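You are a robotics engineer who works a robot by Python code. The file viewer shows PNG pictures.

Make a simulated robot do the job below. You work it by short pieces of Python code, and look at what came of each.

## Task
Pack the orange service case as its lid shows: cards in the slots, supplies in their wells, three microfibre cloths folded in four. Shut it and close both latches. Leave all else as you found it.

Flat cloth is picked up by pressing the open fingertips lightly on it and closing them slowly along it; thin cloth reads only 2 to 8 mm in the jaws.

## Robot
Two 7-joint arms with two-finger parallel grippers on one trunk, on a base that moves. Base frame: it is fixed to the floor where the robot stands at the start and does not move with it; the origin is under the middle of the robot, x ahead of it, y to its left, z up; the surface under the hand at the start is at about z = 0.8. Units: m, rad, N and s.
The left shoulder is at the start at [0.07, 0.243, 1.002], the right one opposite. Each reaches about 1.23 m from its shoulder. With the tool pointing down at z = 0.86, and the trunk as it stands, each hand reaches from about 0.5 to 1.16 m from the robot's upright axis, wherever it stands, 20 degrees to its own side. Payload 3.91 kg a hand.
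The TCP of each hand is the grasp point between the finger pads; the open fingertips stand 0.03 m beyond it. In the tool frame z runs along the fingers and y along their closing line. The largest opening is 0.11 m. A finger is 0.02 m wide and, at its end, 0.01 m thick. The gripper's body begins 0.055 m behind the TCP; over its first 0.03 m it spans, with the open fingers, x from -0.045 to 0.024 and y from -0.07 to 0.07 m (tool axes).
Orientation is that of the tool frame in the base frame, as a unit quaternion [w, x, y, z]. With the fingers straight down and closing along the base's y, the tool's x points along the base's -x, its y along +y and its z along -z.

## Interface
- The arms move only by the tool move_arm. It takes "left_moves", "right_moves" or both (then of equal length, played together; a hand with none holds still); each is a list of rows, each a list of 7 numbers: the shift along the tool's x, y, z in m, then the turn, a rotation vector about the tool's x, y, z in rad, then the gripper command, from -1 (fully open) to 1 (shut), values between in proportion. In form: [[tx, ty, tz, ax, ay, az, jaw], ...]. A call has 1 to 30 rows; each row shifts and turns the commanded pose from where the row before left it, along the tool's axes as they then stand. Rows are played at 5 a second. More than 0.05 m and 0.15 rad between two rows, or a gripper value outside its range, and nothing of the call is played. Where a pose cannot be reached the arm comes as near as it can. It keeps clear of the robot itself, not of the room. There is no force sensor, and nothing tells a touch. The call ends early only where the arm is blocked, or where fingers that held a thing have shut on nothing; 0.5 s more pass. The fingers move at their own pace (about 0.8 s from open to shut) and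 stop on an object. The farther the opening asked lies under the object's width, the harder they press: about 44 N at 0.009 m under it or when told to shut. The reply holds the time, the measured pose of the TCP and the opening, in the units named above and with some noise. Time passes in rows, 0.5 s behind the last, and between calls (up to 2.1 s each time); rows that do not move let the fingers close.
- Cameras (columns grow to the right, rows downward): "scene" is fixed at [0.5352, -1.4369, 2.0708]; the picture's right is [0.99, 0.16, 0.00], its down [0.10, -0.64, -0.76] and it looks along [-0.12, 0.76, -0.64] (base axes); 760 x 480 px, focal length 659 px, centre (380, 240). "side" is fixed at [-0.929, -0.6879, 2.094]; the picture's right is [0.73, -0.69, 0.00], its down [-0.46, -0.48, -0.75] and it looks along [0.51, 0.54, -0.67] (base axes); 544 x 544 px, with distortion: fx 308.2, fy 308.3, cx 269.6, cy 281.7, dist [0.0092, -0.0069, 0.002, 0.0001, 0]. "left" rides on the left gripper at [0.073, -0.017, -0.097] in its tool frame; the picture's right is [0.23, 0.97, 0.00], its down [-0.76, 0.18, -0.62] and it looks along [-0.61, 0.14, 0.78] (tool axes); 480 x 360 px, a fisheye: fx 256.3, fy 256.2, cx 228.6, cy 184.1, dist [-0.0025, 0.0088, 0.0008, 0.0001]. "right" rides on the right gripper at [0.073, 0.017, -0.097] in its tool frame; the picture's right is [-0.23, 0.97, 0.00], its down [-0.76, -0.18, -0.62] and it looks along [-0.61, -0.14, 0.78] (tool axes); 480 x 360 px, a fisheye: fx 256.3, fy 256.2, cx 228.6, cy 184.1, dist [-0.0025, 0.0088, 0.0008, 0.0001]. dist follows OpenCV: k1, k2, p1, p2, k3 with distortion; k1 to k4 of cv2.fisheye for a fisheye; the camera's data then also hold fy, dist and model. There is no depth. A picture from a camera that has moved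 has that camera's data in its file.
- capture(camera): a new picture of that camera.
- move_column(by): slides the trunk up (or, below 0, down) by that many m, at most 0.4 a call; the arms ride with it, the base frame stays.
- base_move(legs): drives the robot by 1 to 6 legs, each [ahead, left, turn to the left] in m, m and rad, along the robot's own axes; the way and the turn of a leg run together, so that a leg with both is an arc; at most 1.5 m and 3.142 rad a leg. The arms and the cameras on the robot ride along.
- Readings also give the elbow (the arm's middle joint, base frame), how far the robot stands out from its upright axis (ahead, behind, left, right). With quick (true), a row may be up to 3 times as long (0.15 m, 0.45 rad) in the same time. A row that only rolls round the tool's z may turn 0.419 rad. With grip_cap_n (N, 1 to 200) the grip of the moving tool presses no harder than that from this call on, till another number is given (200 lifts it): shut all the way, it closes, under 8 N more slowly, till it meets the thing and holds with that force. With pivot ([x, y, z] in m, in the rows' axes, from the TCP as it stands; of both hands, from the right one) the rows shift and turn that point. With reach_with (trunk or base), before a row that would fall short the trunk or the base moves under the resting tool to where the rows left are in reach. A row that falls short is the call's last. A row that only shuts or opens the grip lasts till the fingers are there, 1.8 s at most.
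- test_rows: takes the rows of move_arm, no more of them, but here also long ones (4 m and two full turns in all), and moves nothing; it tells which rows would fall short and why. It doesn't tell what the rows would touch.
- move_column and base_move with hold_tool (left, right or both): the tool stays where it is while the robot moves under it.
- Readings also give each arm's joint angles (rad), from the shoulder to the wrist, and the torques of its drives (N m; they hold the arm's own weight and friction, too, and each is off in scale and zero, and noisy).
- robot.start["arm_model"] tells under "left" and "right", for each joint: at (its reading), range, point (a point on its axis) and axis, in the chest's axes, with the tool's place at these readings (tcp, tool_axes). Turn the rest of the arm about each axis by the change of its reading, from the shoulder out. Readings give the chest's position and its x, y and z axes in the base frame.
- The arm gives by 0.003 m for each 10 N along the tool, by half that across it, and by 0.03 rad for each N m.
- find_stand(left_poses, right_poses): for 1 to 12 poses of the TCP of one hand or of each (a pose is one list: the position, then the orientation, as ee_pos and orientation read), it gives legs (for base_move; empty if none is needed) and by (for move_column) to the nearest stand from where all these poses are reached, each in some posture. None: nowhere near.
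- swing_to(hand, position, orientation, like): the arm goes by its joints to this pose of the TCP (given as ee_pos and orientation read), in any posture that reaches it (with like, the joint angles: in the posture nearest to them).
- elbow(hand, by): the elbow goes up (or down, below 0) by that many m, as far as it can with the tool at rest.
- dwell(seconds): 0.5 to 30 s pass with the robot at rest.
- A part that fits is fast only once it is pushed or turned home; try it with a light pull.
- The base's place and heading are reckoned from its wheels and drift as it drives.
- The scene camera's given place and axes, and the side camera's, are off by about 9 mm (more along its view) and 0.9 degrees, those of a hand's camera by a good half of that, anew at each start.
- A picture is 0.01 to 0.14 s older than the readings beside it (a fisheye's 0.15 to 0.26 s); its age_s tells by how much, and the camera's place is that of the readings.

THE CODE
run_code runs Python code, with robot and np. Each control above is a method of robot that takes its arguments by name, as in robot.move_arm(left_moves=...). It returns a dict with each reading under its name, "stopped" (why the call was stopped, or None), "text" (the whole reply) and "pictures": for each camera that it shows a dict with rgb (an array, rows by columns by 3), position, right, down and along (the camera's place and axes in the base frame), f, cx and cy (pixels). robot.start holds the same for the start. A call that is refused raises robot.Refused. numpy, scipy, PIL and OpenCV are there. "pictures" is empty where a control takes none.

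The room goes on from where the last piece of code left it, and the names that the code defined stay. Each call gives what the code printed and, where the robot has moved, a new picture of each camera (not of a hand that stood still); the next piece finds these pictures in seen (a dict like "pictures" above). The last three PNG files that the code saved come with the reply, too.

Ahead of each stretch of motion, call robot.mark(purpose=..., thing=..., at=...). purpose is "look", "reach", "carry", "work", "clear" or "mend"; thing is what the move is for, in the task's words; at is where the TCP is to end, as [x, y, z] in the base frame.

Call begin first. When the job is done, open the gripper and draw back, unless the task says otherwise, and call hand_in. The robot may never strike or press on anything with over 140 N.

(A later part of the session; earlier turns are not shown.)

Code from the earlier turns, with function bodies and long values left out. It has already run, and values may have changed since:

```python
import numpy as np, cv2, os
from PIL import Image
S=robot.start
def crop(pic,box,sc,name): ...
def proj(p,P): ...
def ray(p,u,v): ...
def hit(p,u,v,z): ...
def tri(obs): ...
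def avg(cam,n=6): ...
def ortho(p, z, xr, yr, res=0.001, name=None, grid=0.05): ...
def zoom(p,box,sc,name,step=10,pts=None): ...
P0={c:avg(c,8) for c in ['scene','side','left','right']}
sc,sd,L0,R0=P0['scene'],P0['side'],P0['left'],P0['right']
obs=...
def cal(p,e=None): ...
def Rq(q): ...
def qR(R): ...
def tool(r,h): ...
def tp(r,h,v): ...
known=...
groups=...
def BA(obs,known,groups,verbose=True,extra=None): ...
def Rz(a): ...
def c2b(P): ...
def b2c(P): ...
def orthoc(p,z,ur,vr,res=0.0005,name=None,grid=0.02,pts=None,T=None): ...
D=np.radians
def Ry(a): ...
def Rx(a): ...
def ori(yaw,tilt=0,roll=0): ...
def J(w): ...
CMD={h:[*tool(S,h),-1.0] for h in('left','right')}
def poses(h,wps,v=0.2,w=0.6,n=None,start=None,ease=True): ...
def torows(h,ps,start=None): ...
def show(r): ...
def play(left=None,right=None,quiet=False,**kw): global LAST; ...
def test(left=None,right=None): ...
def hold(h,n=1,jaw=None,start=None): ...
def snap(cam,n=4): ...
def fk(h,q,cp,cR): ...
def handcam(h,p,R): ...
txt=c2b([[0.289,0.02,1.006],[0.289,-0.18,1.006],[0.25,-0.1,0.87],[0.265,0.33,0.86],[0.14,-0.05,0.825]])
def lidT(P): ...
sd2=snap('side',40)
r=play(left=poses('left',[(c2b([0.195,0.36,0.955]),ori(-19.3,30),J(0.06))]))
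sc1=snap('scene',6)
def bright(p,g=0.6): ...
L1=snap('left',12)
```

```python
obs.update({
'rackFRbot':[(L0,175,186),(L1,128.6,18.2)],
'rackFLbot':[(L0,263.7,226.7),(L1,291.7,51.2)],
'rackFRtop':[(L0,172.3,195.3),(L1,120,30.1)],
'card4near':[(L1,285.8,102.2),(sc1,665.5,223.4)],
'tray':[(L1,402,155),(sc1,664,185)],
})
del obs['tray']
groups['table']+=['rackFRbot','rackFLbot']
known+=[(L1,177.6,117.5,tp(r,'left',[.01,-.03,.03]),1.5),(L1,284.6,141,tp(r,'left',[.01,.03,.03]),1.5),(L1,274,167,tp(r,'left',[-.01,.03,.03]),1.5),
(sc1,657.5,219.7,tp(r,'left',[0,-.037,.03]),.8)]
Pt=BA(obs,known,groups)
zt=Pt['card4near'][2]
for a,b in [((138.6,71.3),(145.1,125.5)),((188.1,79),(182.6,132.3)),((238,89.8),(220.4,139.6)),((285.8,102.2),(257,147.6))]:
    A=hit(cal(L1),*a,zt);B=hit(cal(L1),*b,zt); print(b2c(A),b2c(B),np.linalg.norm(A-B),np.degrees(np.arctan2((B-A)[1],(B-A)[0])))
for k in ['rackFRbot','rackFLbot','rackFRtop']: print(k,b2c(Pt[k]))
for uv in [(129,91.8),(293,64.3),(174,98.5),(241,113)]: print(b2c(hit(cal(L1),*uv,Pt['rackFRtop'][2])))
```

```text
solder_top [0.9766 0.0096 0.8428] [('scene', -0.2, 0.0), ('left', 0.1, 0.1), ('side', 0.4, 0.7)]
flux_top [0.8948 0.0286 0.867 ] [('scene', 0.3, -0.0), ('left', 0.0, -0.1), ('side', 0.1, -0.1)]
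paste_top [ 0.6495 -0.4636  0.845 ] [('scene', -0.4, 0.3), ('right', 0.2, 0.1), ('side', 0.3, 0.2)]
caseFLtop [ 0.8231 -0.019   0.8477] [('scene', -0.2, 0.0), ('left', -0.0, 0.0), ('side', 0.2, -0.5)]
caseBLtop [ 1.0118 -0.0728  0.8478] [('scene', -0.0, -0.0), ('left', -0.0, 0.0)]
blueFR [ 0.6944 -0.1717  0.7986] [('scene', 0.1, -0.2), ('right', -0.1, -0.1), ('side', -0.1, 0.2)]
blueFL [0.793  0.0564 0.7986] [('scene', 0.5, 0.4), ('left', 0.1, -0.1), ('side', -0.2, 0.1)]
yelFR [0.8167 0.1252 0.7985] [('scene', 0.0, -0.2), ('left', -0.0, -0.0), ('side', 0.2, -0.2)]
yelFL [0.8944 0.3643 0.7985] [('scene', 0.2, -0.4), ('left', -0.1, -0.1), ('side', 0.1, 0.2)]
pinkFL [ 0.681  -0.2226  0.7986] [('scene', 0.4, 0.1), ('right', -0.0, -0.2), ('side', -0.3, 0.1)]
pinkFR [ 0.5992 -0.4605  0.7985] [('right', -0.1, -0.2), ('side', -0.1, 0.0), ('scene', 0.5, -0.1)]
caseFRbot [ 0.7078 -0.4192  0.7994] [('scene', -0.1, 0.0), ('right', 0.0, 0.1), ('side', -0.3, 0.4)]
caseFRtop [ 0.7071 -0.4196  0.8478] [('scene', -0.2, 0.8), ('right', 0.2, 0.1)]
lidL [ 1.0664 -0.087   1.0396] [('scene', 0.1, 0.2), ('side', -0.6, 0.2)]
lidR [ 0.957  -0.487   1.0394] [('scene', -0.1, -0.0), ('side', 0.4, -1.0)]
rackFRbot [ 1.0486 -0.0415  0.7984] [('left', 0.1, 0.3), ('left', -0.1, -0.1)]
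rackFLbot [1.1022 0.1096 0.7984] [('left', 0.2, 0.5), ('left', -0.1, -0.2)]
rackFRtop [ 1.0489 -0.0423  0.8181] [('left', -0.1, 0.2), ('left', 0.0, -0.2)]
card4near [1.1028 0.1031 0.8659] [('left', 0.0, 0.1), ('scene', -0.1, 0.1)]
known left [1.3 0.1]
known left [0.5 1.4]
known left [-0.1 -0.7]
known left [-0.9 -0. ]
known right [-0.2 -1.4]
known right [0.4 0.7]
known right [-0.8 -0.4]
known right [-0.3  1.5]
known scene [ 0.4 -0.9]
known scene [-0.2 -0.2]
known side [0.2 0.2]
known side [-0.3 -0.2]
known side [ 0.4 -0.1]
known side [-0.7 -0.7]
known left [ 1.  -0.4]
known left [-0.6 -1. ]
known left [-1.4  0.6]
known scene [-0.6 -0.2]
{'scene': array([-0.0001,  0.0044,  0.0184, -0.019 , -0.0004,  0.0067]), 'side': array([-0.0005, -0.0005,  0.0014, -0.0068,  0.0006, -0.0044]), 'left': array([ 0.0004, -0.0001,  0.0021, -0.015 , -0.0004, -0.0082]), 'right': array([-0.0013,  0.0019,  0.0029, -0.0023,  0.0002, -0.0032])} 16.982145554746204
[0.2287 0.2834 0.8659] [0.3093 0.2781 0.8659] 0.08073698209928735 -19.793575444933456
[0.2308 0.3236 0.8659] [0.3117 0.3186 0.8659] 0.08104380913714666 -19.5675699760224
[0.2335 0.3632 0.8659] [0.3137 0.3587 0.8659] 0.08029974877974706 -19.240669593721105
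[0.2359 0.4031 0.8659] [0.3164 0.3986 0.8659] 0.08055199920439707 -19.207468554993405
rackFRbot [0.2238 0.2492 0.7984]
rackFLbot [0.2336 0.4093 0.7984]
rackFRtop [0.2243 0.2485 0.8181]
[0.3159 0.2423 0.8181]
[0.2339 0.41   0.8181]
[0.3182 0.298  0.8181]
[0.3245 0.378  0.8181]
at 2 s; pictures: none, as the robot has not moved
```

```python
cards=[]
for a,b in [((138.6,71.3),(145.1,125.5)),((188.1,79),(182.6,132.3)),((238,89.8),(220.4,139.6)),((285.8,102.2),(257,147.6))]:
    A=hit(cal(L1),*a,zt);B=hit(cal(L1),*b,zt); cards.append((A+B)/2)
def hitplane(p,u,v,P,n):
    p=cal(p); d=ray(p,u,v); return p['position']+d*((P-p['position'])@n)/(d@n)
n4=Rz(D(-19.4))[:,1]
for uv in [(274.5,86.5),(277.8,95.5),(271,107.5),(267.7,97.5),(266,102.5),(263,121.5),(258.5,116.5),(256,133.5)]:
    print(Rz(D(-19.4)).T@(hitplane(L1,*uv,cards[3],n4)-cards[3]))
Rg=ori(-19.4,30)
def cardgrip(i): return cards[i]+np.array([0,0,-0.018])-0.03*Rg[:,2]
G=cardgrip(3); print(G)
robot.mark(purpose='reach',thing='card in the rack',at=G.tolist())
r=play(left=poses('left',[(G-0.035*Rg[:,2],Rg,J(0.022)),(G,)],v=0.1))
L2=snap('left',8)
zoom(bright(L2),(150,60,320,220),6,'a.png',pts=[cards[3]+s*0.04*Rz(D(-19.4))[:,0] for s in(-1,0,1)])
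```

```text
[-0.0105 -0.     -0.0445]
[-0.0205 -0.     -0.0238]
[-0.0017 -0.     -0.0235]
[ 0.011   0.     -0.0472]
[ 0.0164 -0.     -0.0443]
[ 0.0236  0.     -0.0233]
[ 0.0438 -0.     -0.0443]
[ 0.0491 -0.     -0.0235]
[1.1266 0.0948 0.8739]
t=4.3 stopped=None
 left p=[1.1253 0.0958 0.8753] case=[0.2596 0.4023 0.8753] err=[-1.3  1.   1.4] rot=[-0.02 -0.08  0.27] w=0.0220
 right p=[ 0.5711 -0.4704  0.9425] case=[-0.1167 -0.2949  0.9425] err=[ 0.  -0.1  0.2] rot=[-0.11  0.   -0.  ] w=0.1102
at 4 s; pictures: scene, left, side, a.png
```

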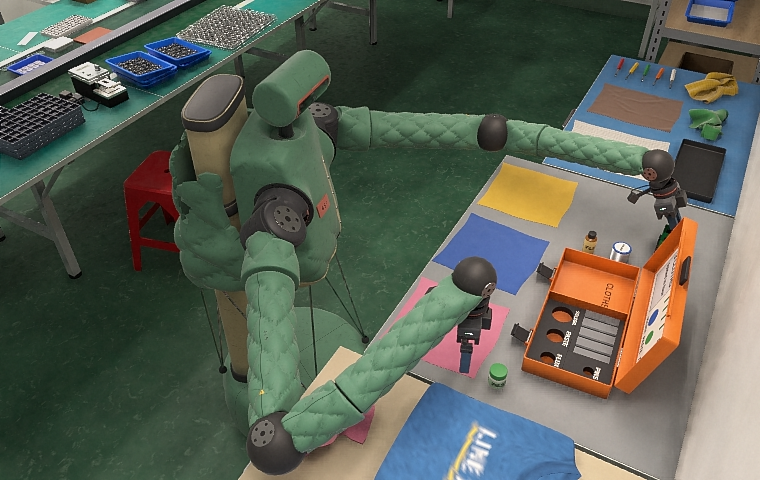

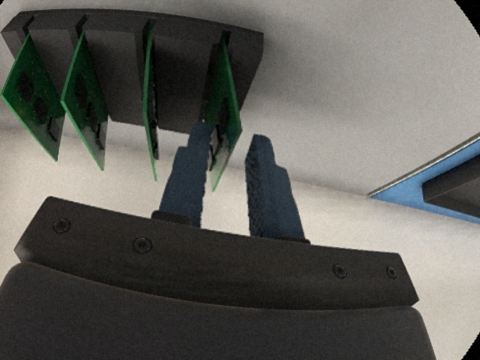

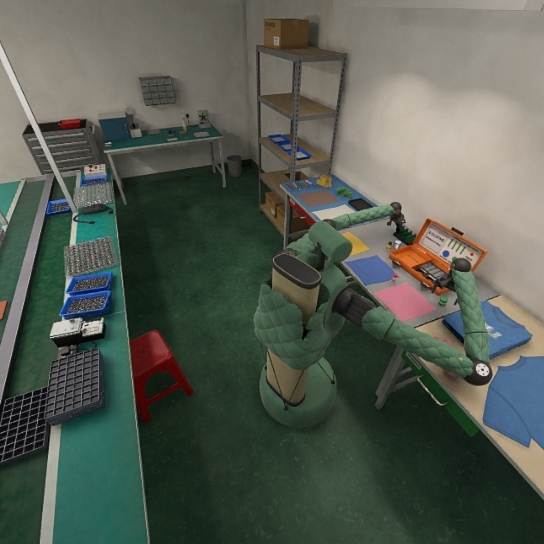

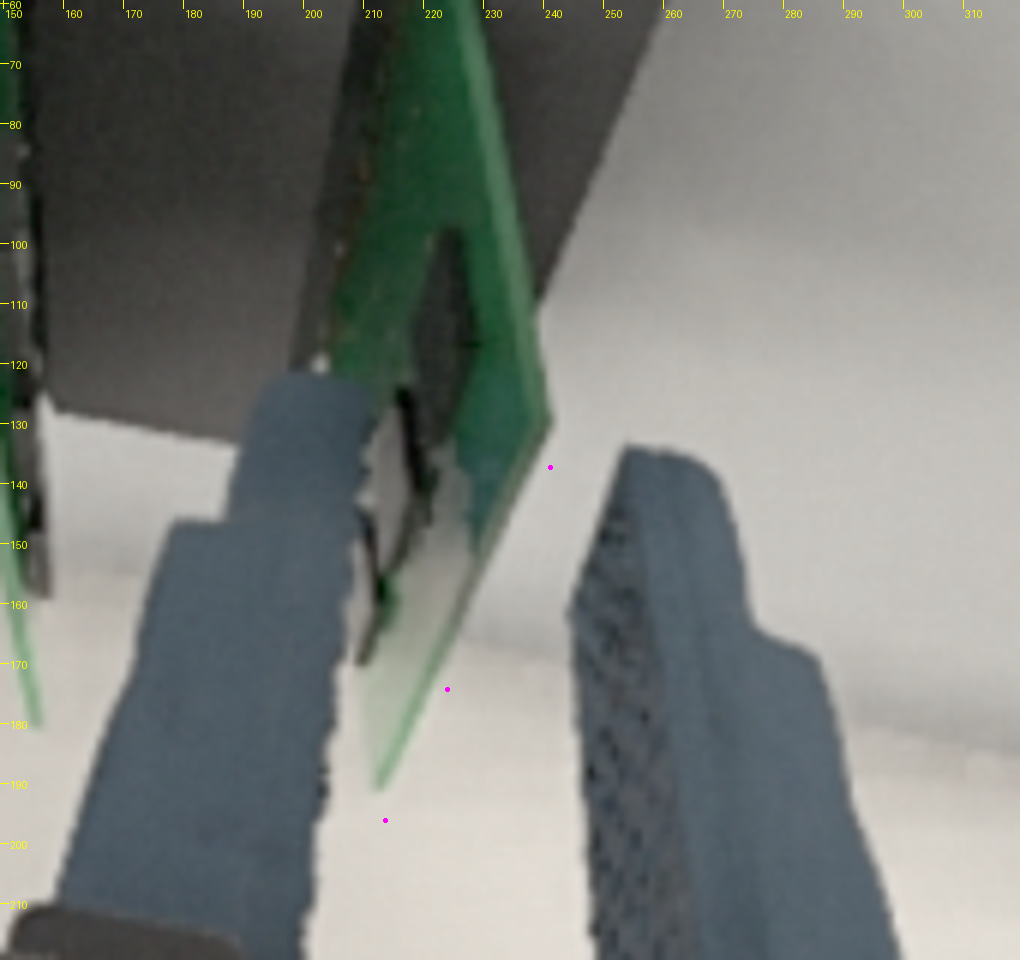

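```python
r2=r
zoom(bright(L2,.5),(0,0,140,180),6,'a.png')
zoom(bright(L2,.5),(130,0,280,200),6,'b.png')
```

```text
at 4 s; pictures: a.png, b.png
```

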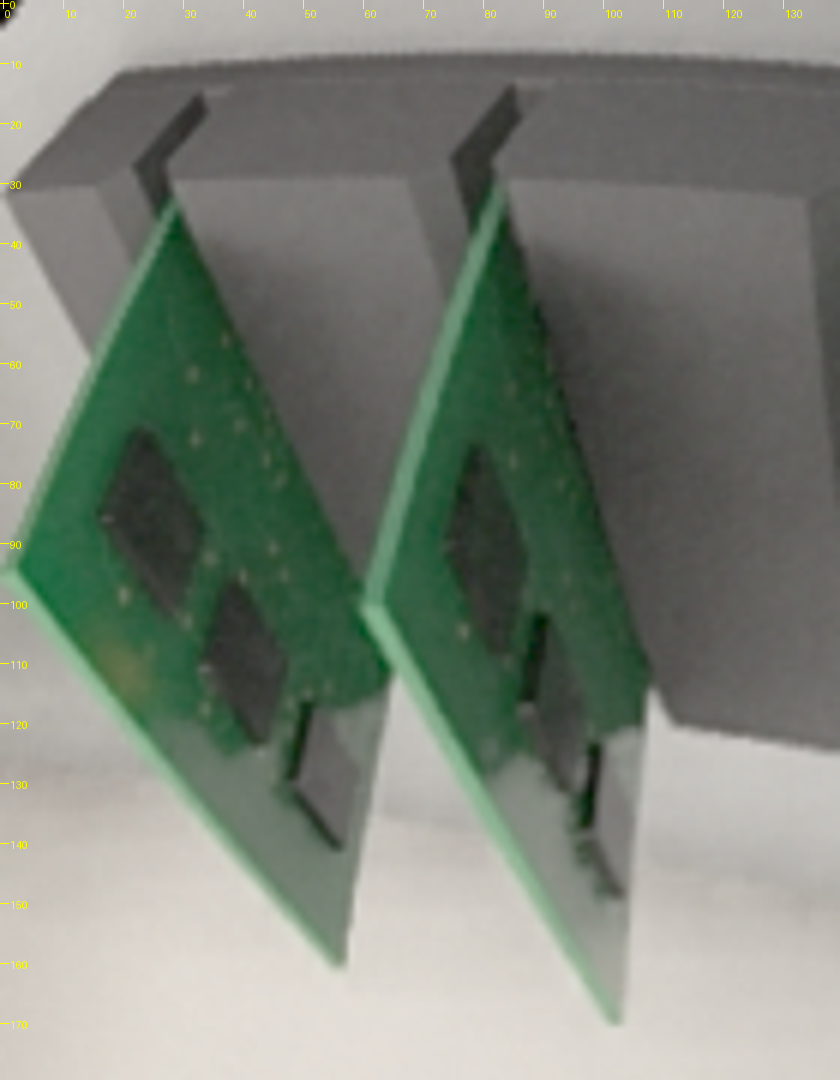

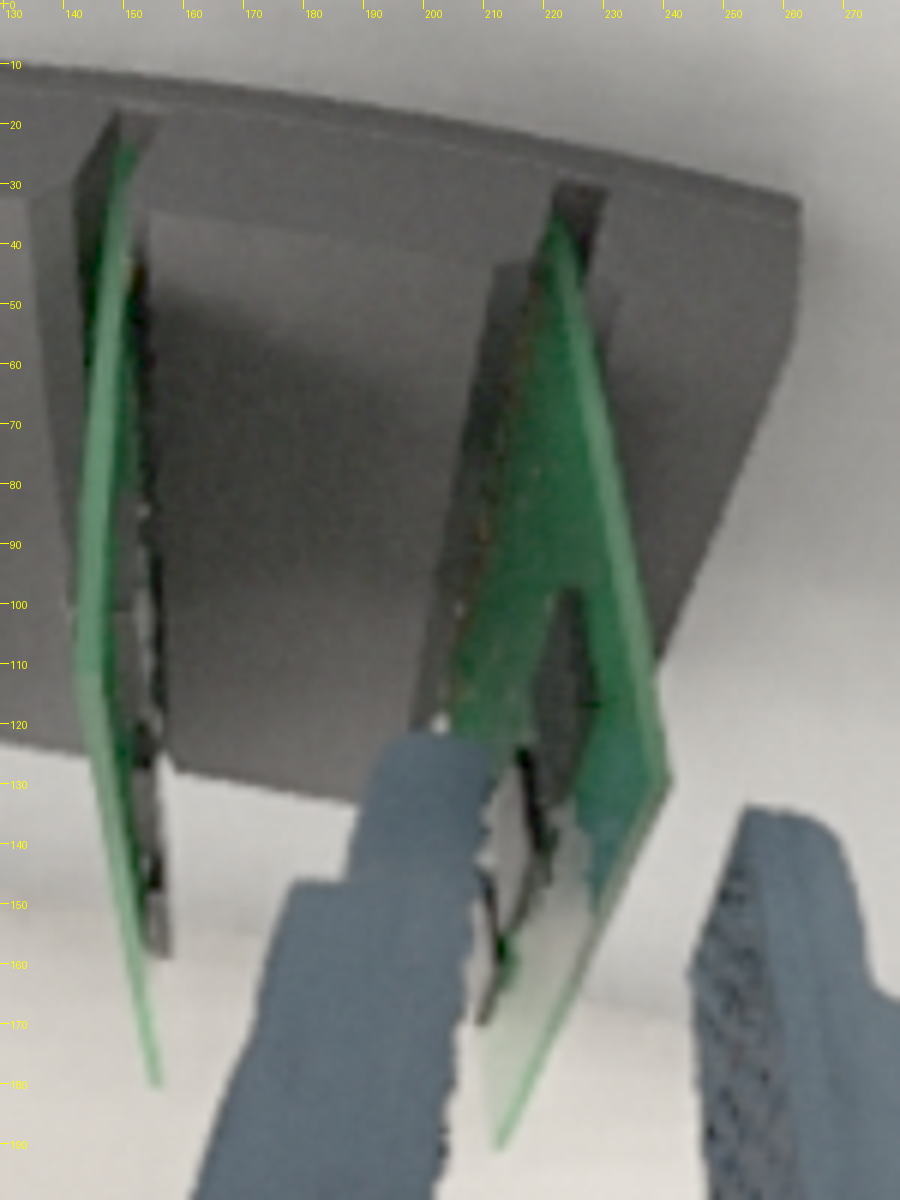

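```python
obs.update({
'c1n':[(L1,138.6,71.3),(L2,1.2,94.5)],'c1f':[(L1,145.1,125.5),(L2,56,160.8)],
'c2n':[(L1,187.9,79),(L2,61.3,100)],'c2f':[(L1,182.6,132.3),(L2,101.8,170.3)],
'c3n':[(L1,238,89.8),(L2,144.6,111.5)],'c3f':[(L1,220.4,139.6),(L2,155.6,180.7)],
'c4n':[(L1,285.4,102.2),(L2,239.6,129.6),(sc1,665.5,223.4)],'c4f':[(L1,257,147.6),(L2,212.7,191.3)]})
del obs['card4near']
obs['rackFRbot'].append((L2,19,11)); obs['rackFLbot'].append((L2,263,32.3)); obs['rackFRtop'].append((L2,0,31))
groups['cardtop']=['c%d%s'%(i,s) for i in(1,2,3,4) for s in 'nf']
known+=[(L2,253.8,133.5,tp(r2,'left',[.01,.011,.03]),1.5),(L2,244,161,tp(r2,'left',[-.01,.011,.03]),1.5)]
Pt=BA(obs,known,groups)
cards=[(Pt['c%dn'%i]+Pt['c%df'%i])/2 for i in(1,2,3,4)]
for i in(1,2,3,4):
    d=Pt['c%df'%i]-Pt['c%dn'%i]; print(cards[i-1],np.linalg.norm(d),np.degrees(np.arctan2(d[1],d[0])))
p,R=tool(r2,'left'); print(R.T@(Pt['c4n']-p),R.T@(Pt['c4f']-p))
```

```text
solder_top [0.9757 0.0088 0.8427] [('scene', -0.3, 0.0), ('left', 0.1, 0.2), ('side', 0.4, 0.7)]
flux_top [0.8942 0.0279 0.8669] [('scene', 0.3, -0.0), ('left', 0.0, -0.1), ('side', 0.2, -0.1)]
paste_top [ 0.6495 -0.4637  0.8449] [('scene', -0.4, 0.3), ('right', 0.2, 0.1), ('side', 0.3, 0.2)]
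caseFLtop [ 0.8223 -0.0201  0.8478] [('scene', -0.3, 0.1), ('left', -0.0, 0.0), ('side', 0.2, -0.5)]
caseBLtop [ 1.0112 -0.0736  0.8478] [('scene', 0.0, -0.0), ('left', -0.0, -0.0)]
blueFR [ 0.694  -0.1723  0.7985] [('scene', 0.1, -0.2), ('right', -0.1, -0.1), ('side', -0.1, 0.2)]
blueFL [0.7917 0.0553 0.7985] [('scene', 0.3, 0.4), ('left', 0.1, -0.1), ('side', -0.2, 0.1)]
yelFR [0.8154 0.124  0.7984] [('scene', -0.2, -0.2), ('left', -0.1, 0.0), ('side', 0.2, -0.2)]
yelFL [0.8923 0.3616 0.7984] [('scene', -0.1, -0.3), ('left', -0.1, 0.0), ('side', 0.2, 0.3)]
pinkFL [ 0.6807 -0.2231  0.7986] [('scene', 0.4, 0.1), ('right', -0.1, -0.2), ('side', -0.3, 0.1)]
pinkFR [ 0.5991 -0.4607  0.7985] [('right', -0.1, -0.2), ('side', -0.1, 0.0), ('scene', 0.5, -0.2)]
caseFRbot [ 0.7077 -0.4193  0.7992] [('scene', -0.0, -0.0), ('right', -0.0, 0.1), ('side', -0.3, 0.4)]
caseFRtop [ 0.7069 -0.4197  0.8479] [('scene', -0.3, 0.8), ('right', 0.2, 0.1)]
lidL [ 1.0659 -0.0874  1.0396] [('scene', 0.1, 0.2), ('side', -0.6, 0.2)]
lidR [ 0.9571 -0.4868  1.0394] [('scene', -0.1, -0.0), ('side', 0.4, -1.0)]
rackFRbot [ 1.0473 -0.0426  0.7984] [('left', -0.1, 0.2), ('left', 0.0, -0.1), ('left', -0.0, -0.0)]
rackFLbot [1.1004 0.109  0.7983] [('left', 0.4, 0.8), ('left', -0.1, -0.3), ('left', -0.1, 0.1)]
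rackFRtop [ 1.047  -0.0428  0.8196] [('left', -0.1, 0.6), ('left', -0.2, -0.1), ('left', 0.1, -0.2)]
c1n [ 1.0633 -0.0118  0.8645] [('left', 0.2, -0.0), ('left', -0.1, 0.1)]
c1f [ 1.1394 -0.039   0.8646] [('left', 0.1, -0.1), ('left', -0.1, 0.2)]
c2n [1.0761 0.0267 0.8649] [('left', -0.1, -0.0), ('left', 0.0, -0.0)]
c2f [ 1.1521 -0.0004  0.8649] [('left', -0.3, -0.2), ('left', 0.2, 0.0)]
c3n [1.0897 0.0647 0.8647] [('left', 0.1, -0.1), ('left', -0.0, 0.1)]
c3f [1.1653 0.0379 0.8649] [('left', -0.2, -0.0), ('left', 0.2, -0.1)]
c4n [1.1025 0.1023 0.8649] [('left', -0.0, -0.3), ('left', 0.0, 0.1), ('scene', 0.0, 0.4)]
c4f [1.1787 0.0759 0.8648] [('left', -0.1, -0.0), ('left', 0.1, -0.0)]
known left [ 2.6 -0.2]
known left [1.6 1. ]
known left [ 0.  -0.3]
known left [-0.7  0.3]
known right [-0.2 -1.4]
known right [0.4 0.7]
known right [-0.7 -0.4]
known right [-0.2  1.6]
known scene [ 0.4 -1. ]
known scene [-0.  -0.3]
known side [0.2 0.1]
known side [-0.3 -0.3]
known side [ 0.4 -0.1]
known side [-0.7 -0.7]
known left [ 2.  -0.5]
known left [-0.3 -0.8]
known left [-1.1  0.8]
known scene [-0.4 -0.3]
known left [-1.3 -1.1]
known left [-1.1  0.2]
{'scene': array([ 0.0014,  0.0022,  0.0176, -0.0205, -0.0017,  0.0067]), 'side': array([-0.0005, -0.0007,  0.0025, -0.0074,  0.001 , -0.0049]), 'left': array([ 0.0005,  0.001 ,  0.0014, -0.0082, -0.0021, -0.0122]), 'right': array([-0.0012,  0.0019,  0.003 , -0.002 , -0.0005, -0.0039])} 20.184728572300266
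[ 1.1014 -0.0254  0.8646] 0.08083609138679715 -19.67517821654187
[1.1141 0.0132 0.8649] 0.08069276808844941 -19.639386259541443
[1.1275 0.0513 0.8648] 0.08021598524943542 -19.527583219052392
[1.1406 0.0891 0.8648] 0.08064300294390703 -19.17373929047477
[ 0.0257 -0.0015 -0.0028] [-0.0441 -0.0009  0.0376]
at 4 s; pictures: none, as the robot has not moved
```

```python
G=CMD['left'][0]-0.001*Rg[:,1]+np.array([0,0,-0.001])
robot.mark(purpose='reach',thing='card in the rack',at=G.tolist())
r=play(left=[(G,Rg,J(0.016)),(G,Rg,1.0),(G,Rg,1.0)],grip_cap_n=25)
print(r['left_grip_width'])
if r['left_grip_width']>0.0005 or True:
    robot.mark(purpose='carry',thing='card',at=c2b([0.125,-0.002,0.875]).tolist())
    r=play(left=poses('left',[(G+[0,0,0.04],)],v=0.07))
L3=snap('left',6)
zoom(bright(L3,.6),(130,0,300,220),5,'a.png')
```

```text
t=5.7 stopped=None
 left p=[1.124  0.0921 0.8759] case=[0.2594 0.3984 0.8759] err=[-2.3 -1.8  3. ] rot=[ 0.35 -0.06 -0.18] w=0.0047
 right p=[ 0.5709 -0.4707  0.9424] case=[-0.1168 -0.2952  0.9424] err=[-0.2 -0.4  0.1] rot=[-0.11  0.   -0.  ] w=0.1102
0.0047
t=6.8 stopped=None
 left p=[1.1254 0.0947 0.914 ] case=[0.26   0.4013 0.914 ] err=[-0.9  0.8  1.1] rot=[-0.15  0.15  0.07] w=0.0047
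 right p=[ 0.5711 -0.4704  0.9425] case=[-0.1167 -0.2949  0.9425] err=[ 0.  -0.1  0.2] rot=[-0.11  0.   -0.  ] w=0.1102
at 7 s; pictures: scene, left, side, a.png
```

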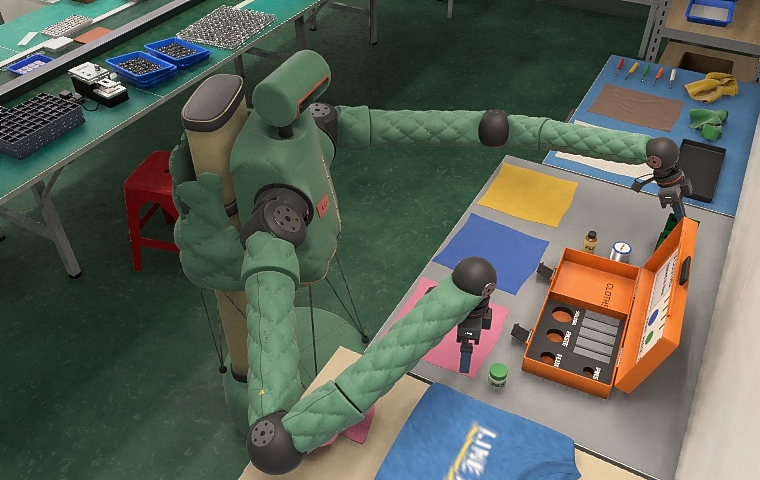

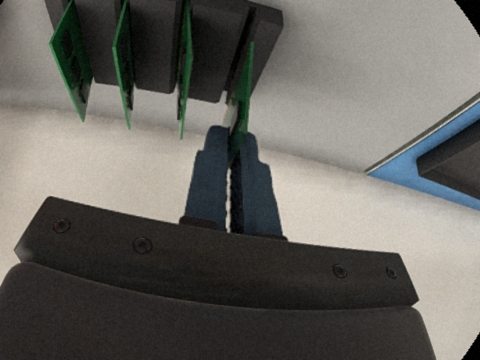

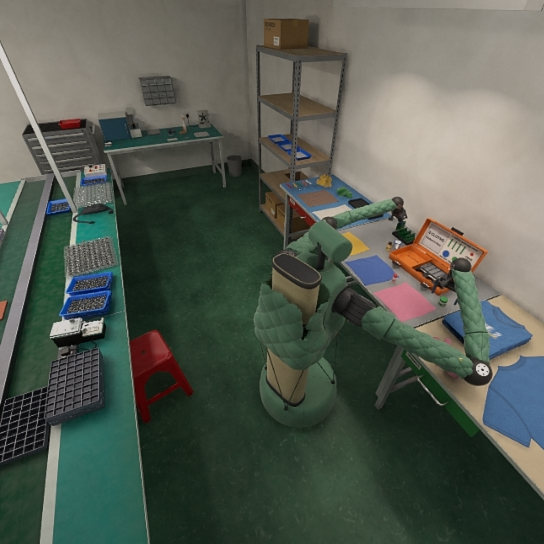

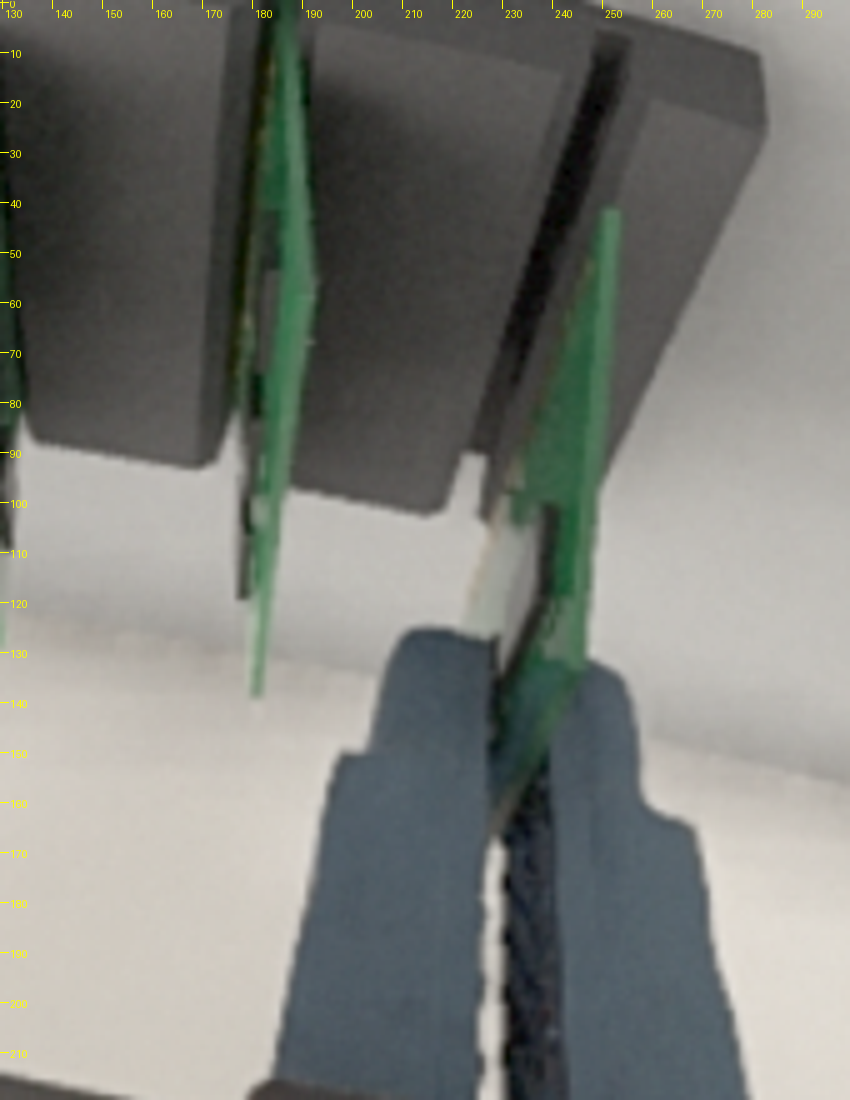

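```python
r3=r
zoom(bright(L3,.6),(210,30,270,175),8,'a.png')
def raytool(pic,rr,h,u,v):
    p,R=tool(rr,h); c=cal(pic); return R.T@(c['position']-p),R.T@ray(c,u,v)
for uv in [(251.3,41),(245.2,131),(222,125),(228,167)]:
    o,d=raytool(L3,r3,'left',*uv)
    print(uv,[ (o+d*(y-o[1])/d[1]).round(4).tolist() for y in (0,0.0015,0.003,0.005)])
robot.mark(purpose='carry',thing='card',at=c2b([0.125,-0.002,0.875]).tolist())
r=play(left=poses('left',[(c2b([0.19,0.37,0.965]),),(c2b([0.10,0.25,1.02]),ori(-17,33)),(c2b([0.08,0.10,1.03]),ori(-16,35))],v=0.22))
L4=snap('left',10); r4=r
im=Image.fromarray(bright(L4,.8)['rgb']).rotate(180); im=im.resize((1440,1080),Image.BICUBIC); im.save('b.png')
```

```text
(251.3, 41) [[0.0551, 0.0, 0.0629], [0.0536, 0.0015, 0.0778], [0.0522, 0.003, 0.0927], [0.0502, 0.005, 0.1126]]
(245.2, 131) [[0.028, 0.0, -0.0075], [0.024, 0.0015, 0.0008], [0.02, 0.003, 0.0091], [0.0147, 0.005, 0.0202]]
(222, 125) [[-0.0306, 0.0, 0.1159], [-0.0401, 0.0015, 0.1358], [-0.0495, 0.003, 0.1556], [-0.0622, 0.005, 0.1821]]
(228, 167) [[-0.0015, 0.0, 0.0087], [-0.0082, 0.0015, 0.0185], [-0.015, 0.003, 0.0284], [-0.024, 0.005, 0.0415]]
t=9.5 stopped=None
 left p=[ 0.8673 -0.1435  1.0313] case=[0.0777 0.1011 1.0313] err=[-1.9  1.7  1.3] rot=[ 0.12 -0.16  0.  ] w=0.0043
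 right p=[ 0.5711 -0.47    0.9427] case=[-0.1168 -0.2945  0.9427] err=[0.  0.3 0.4] rot=[0. 0. 0.] w=0.1102
at 9 s; pictures: scene, left, side, a.png, b.png
```

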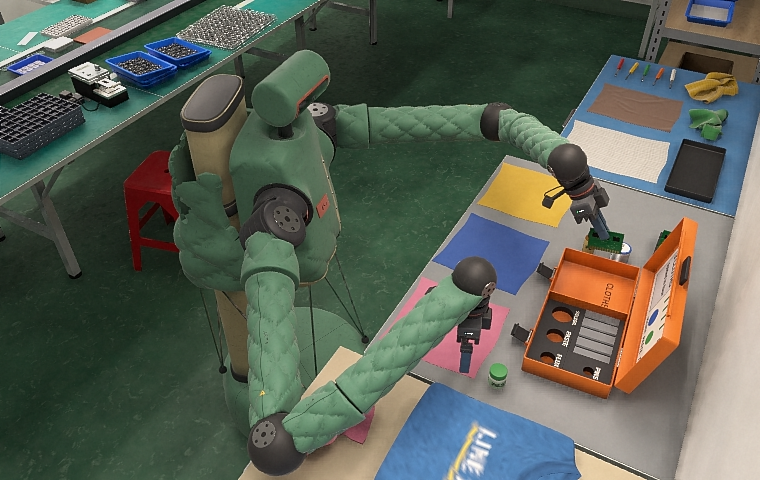

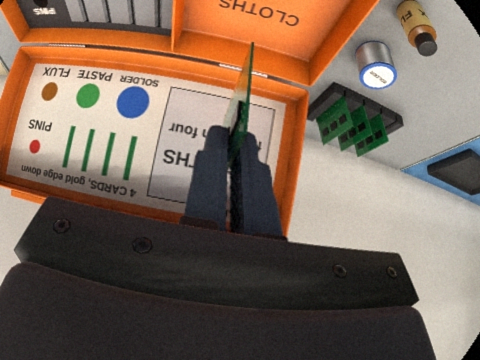

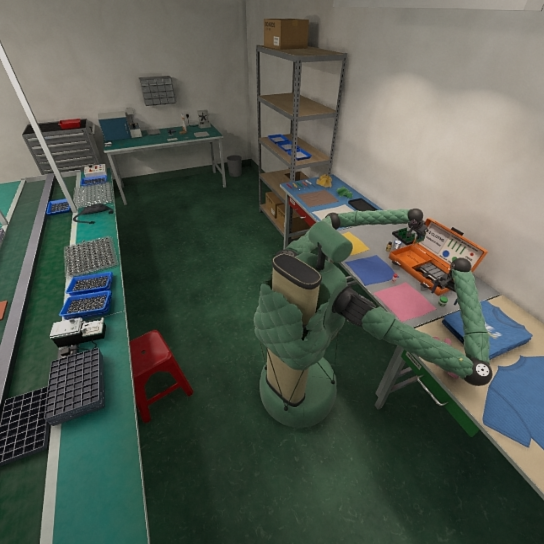

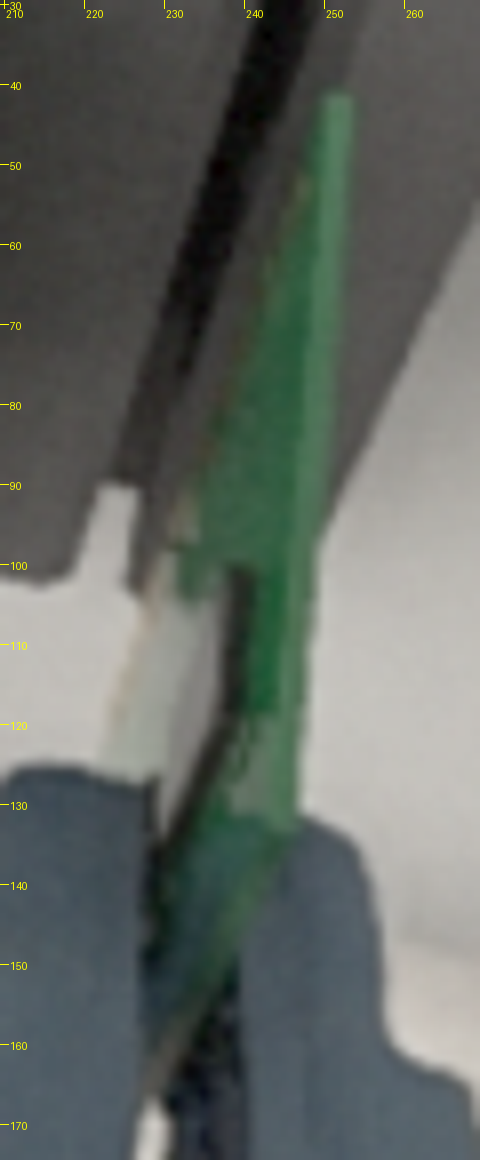

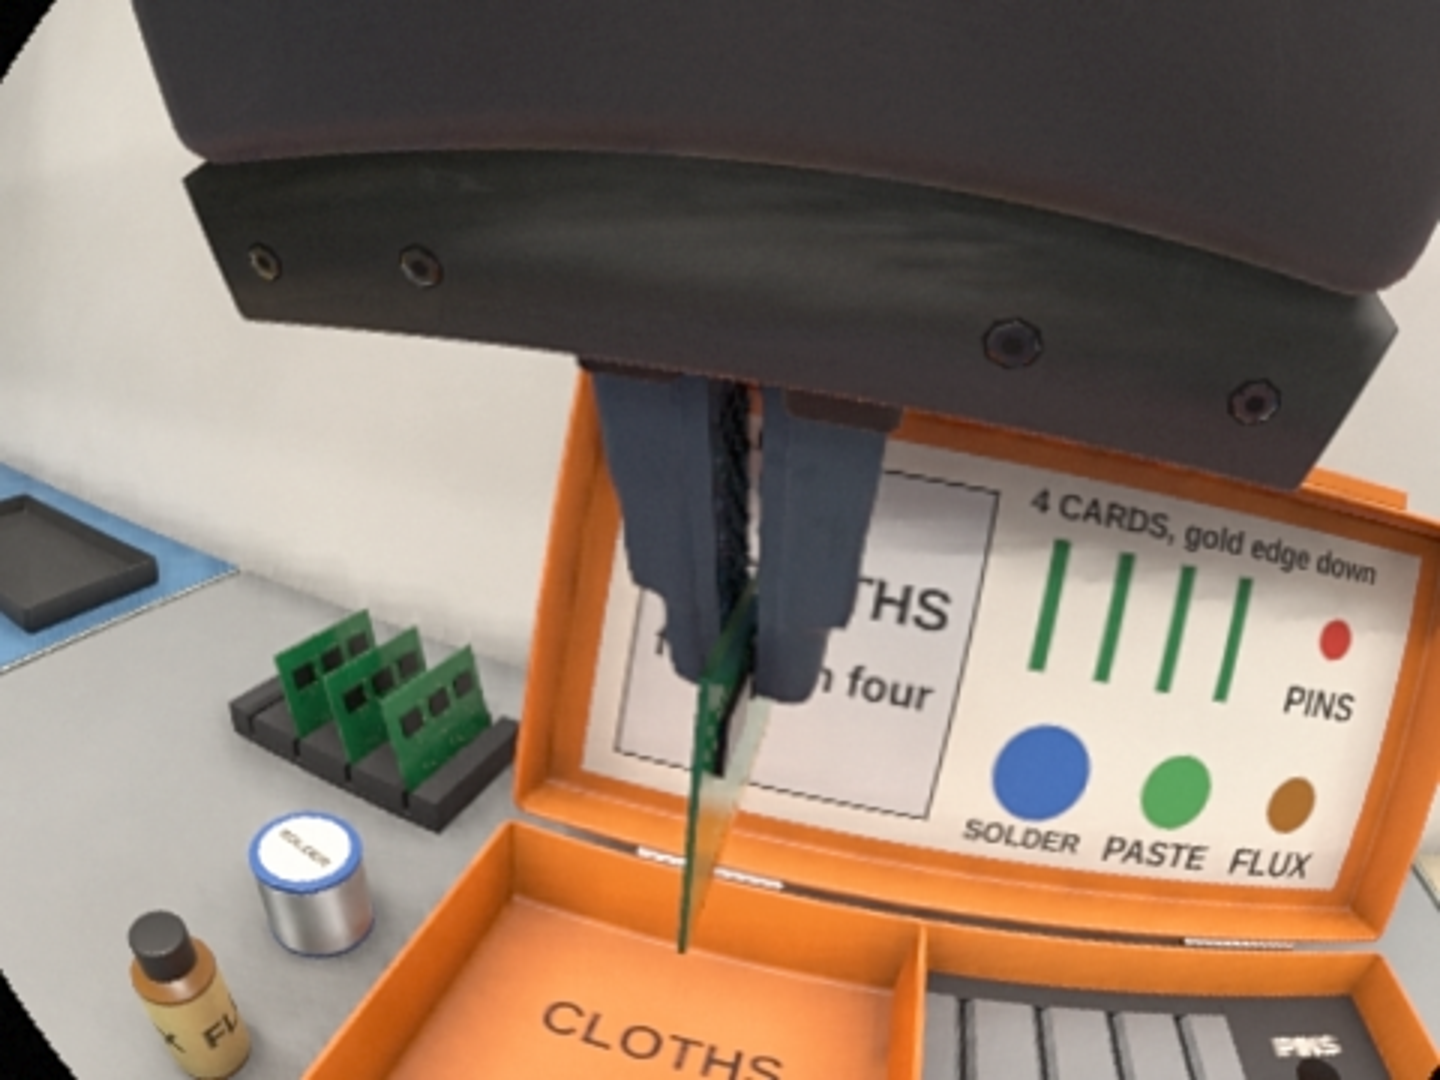

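```python
sc4=snap('scene',8)
Rs=ori(-16.03,30)
r=play(left=poses('left',[(c2b([0.12,0.01,0.97]),Rs),(c2b([0.125,-0.003,0.935]),Rs)],v=0.16))
L5=snap('left',10); r5=r; sc5=snap('scene',8)
zoom(bright(L5,.7),(40,0,300,150),5,'a.png')
zoom(bright(L4,.7),(20,0,190,70),8,'b.png')
zoom(sc4,(575,205,645,265),12,'c.png')
```

```text
t=11.1 stopped=None
 left p=[ 0.883  -0.2561  0.9357] case=[ 0.1239 -0.0028  0.9357] err=[-1.   0.5  0.7] rot=[-0.15 -0.08 -0.03] w=0.0043
 right p=[ 0.5709 -0.4705  0.9426] case=[-0.1169 -0.295   0.9426] err=[-0.2 -0.2  0.3] rot=[-0.11  0.   -0.  ] w=0.1102
at 11 s; pictures: scene, left, side, a.png, b.png, c.png
```

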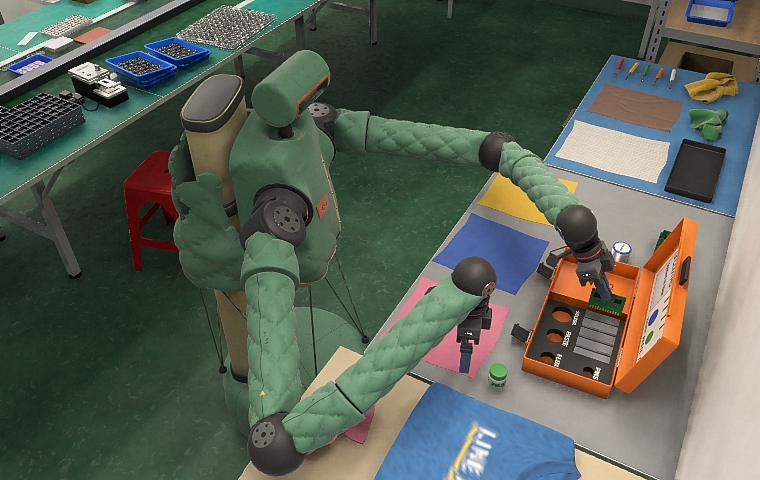

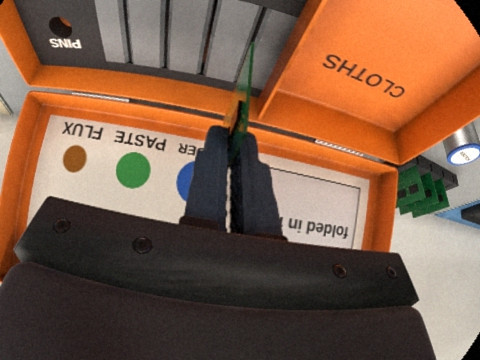

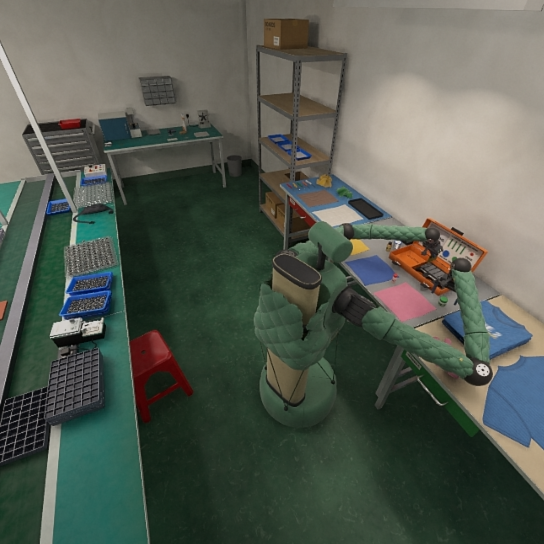

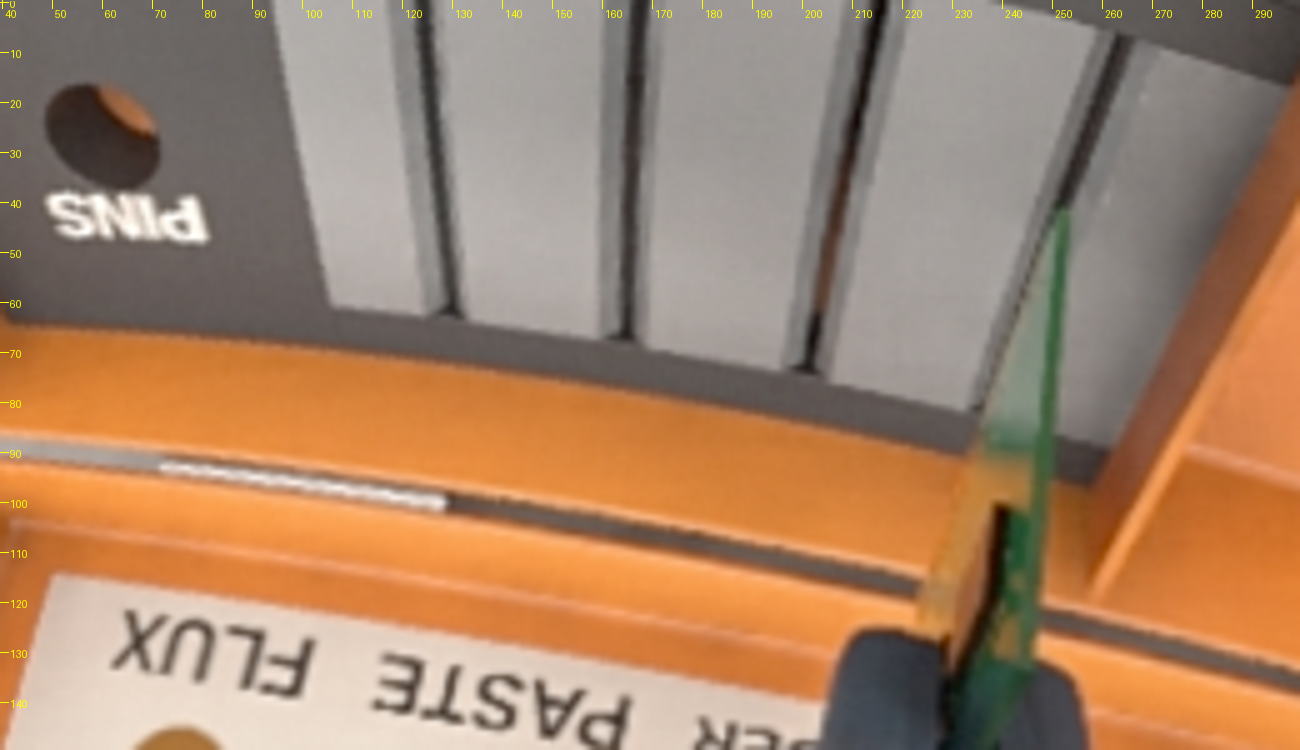

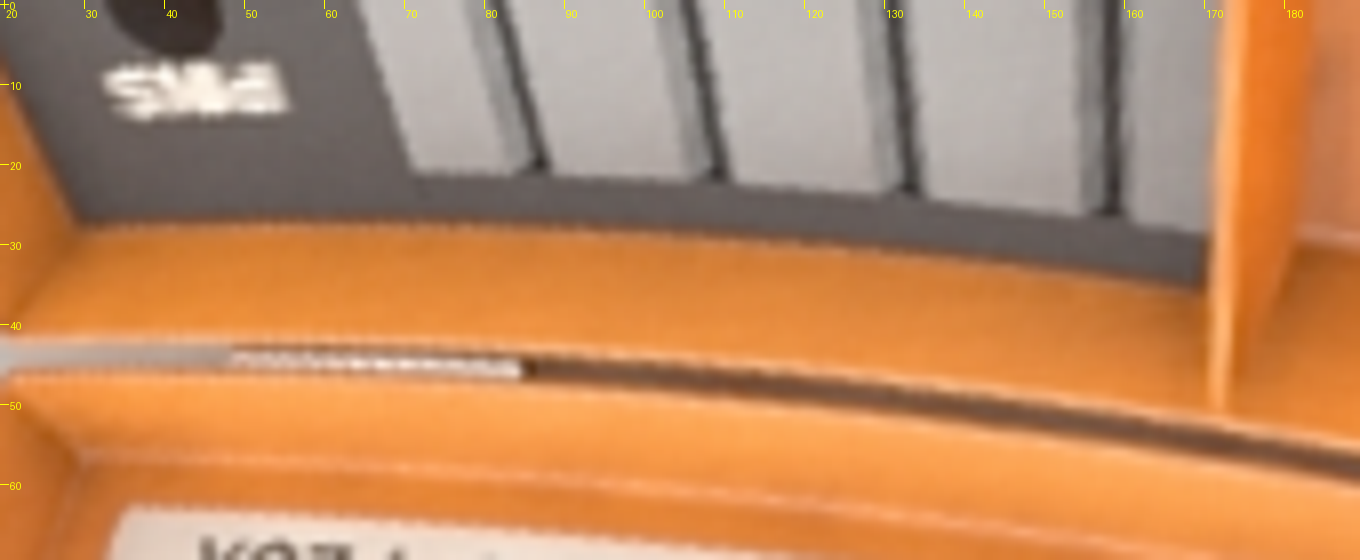

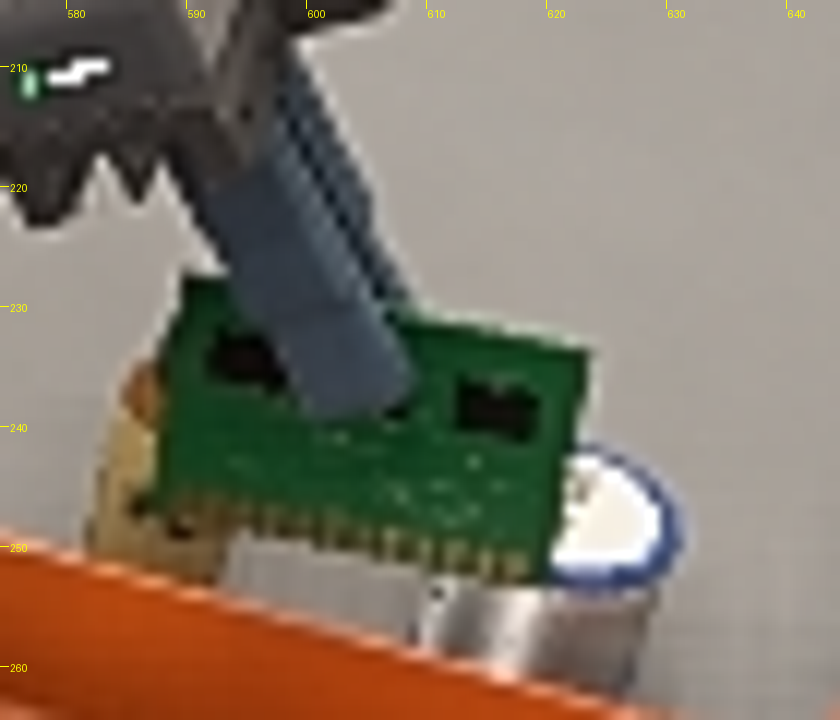

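```python
zoom(sc5,(570,275,635,370),11,'a.png')
zoom(bright(L4,.7),(270,20,450,170),6,'b.png')
zoom(bright(L5,.7),(240,0,480,200),5,'c.png')
```

```text
at 11 s; pictures: a.png, b.png, c.png
```

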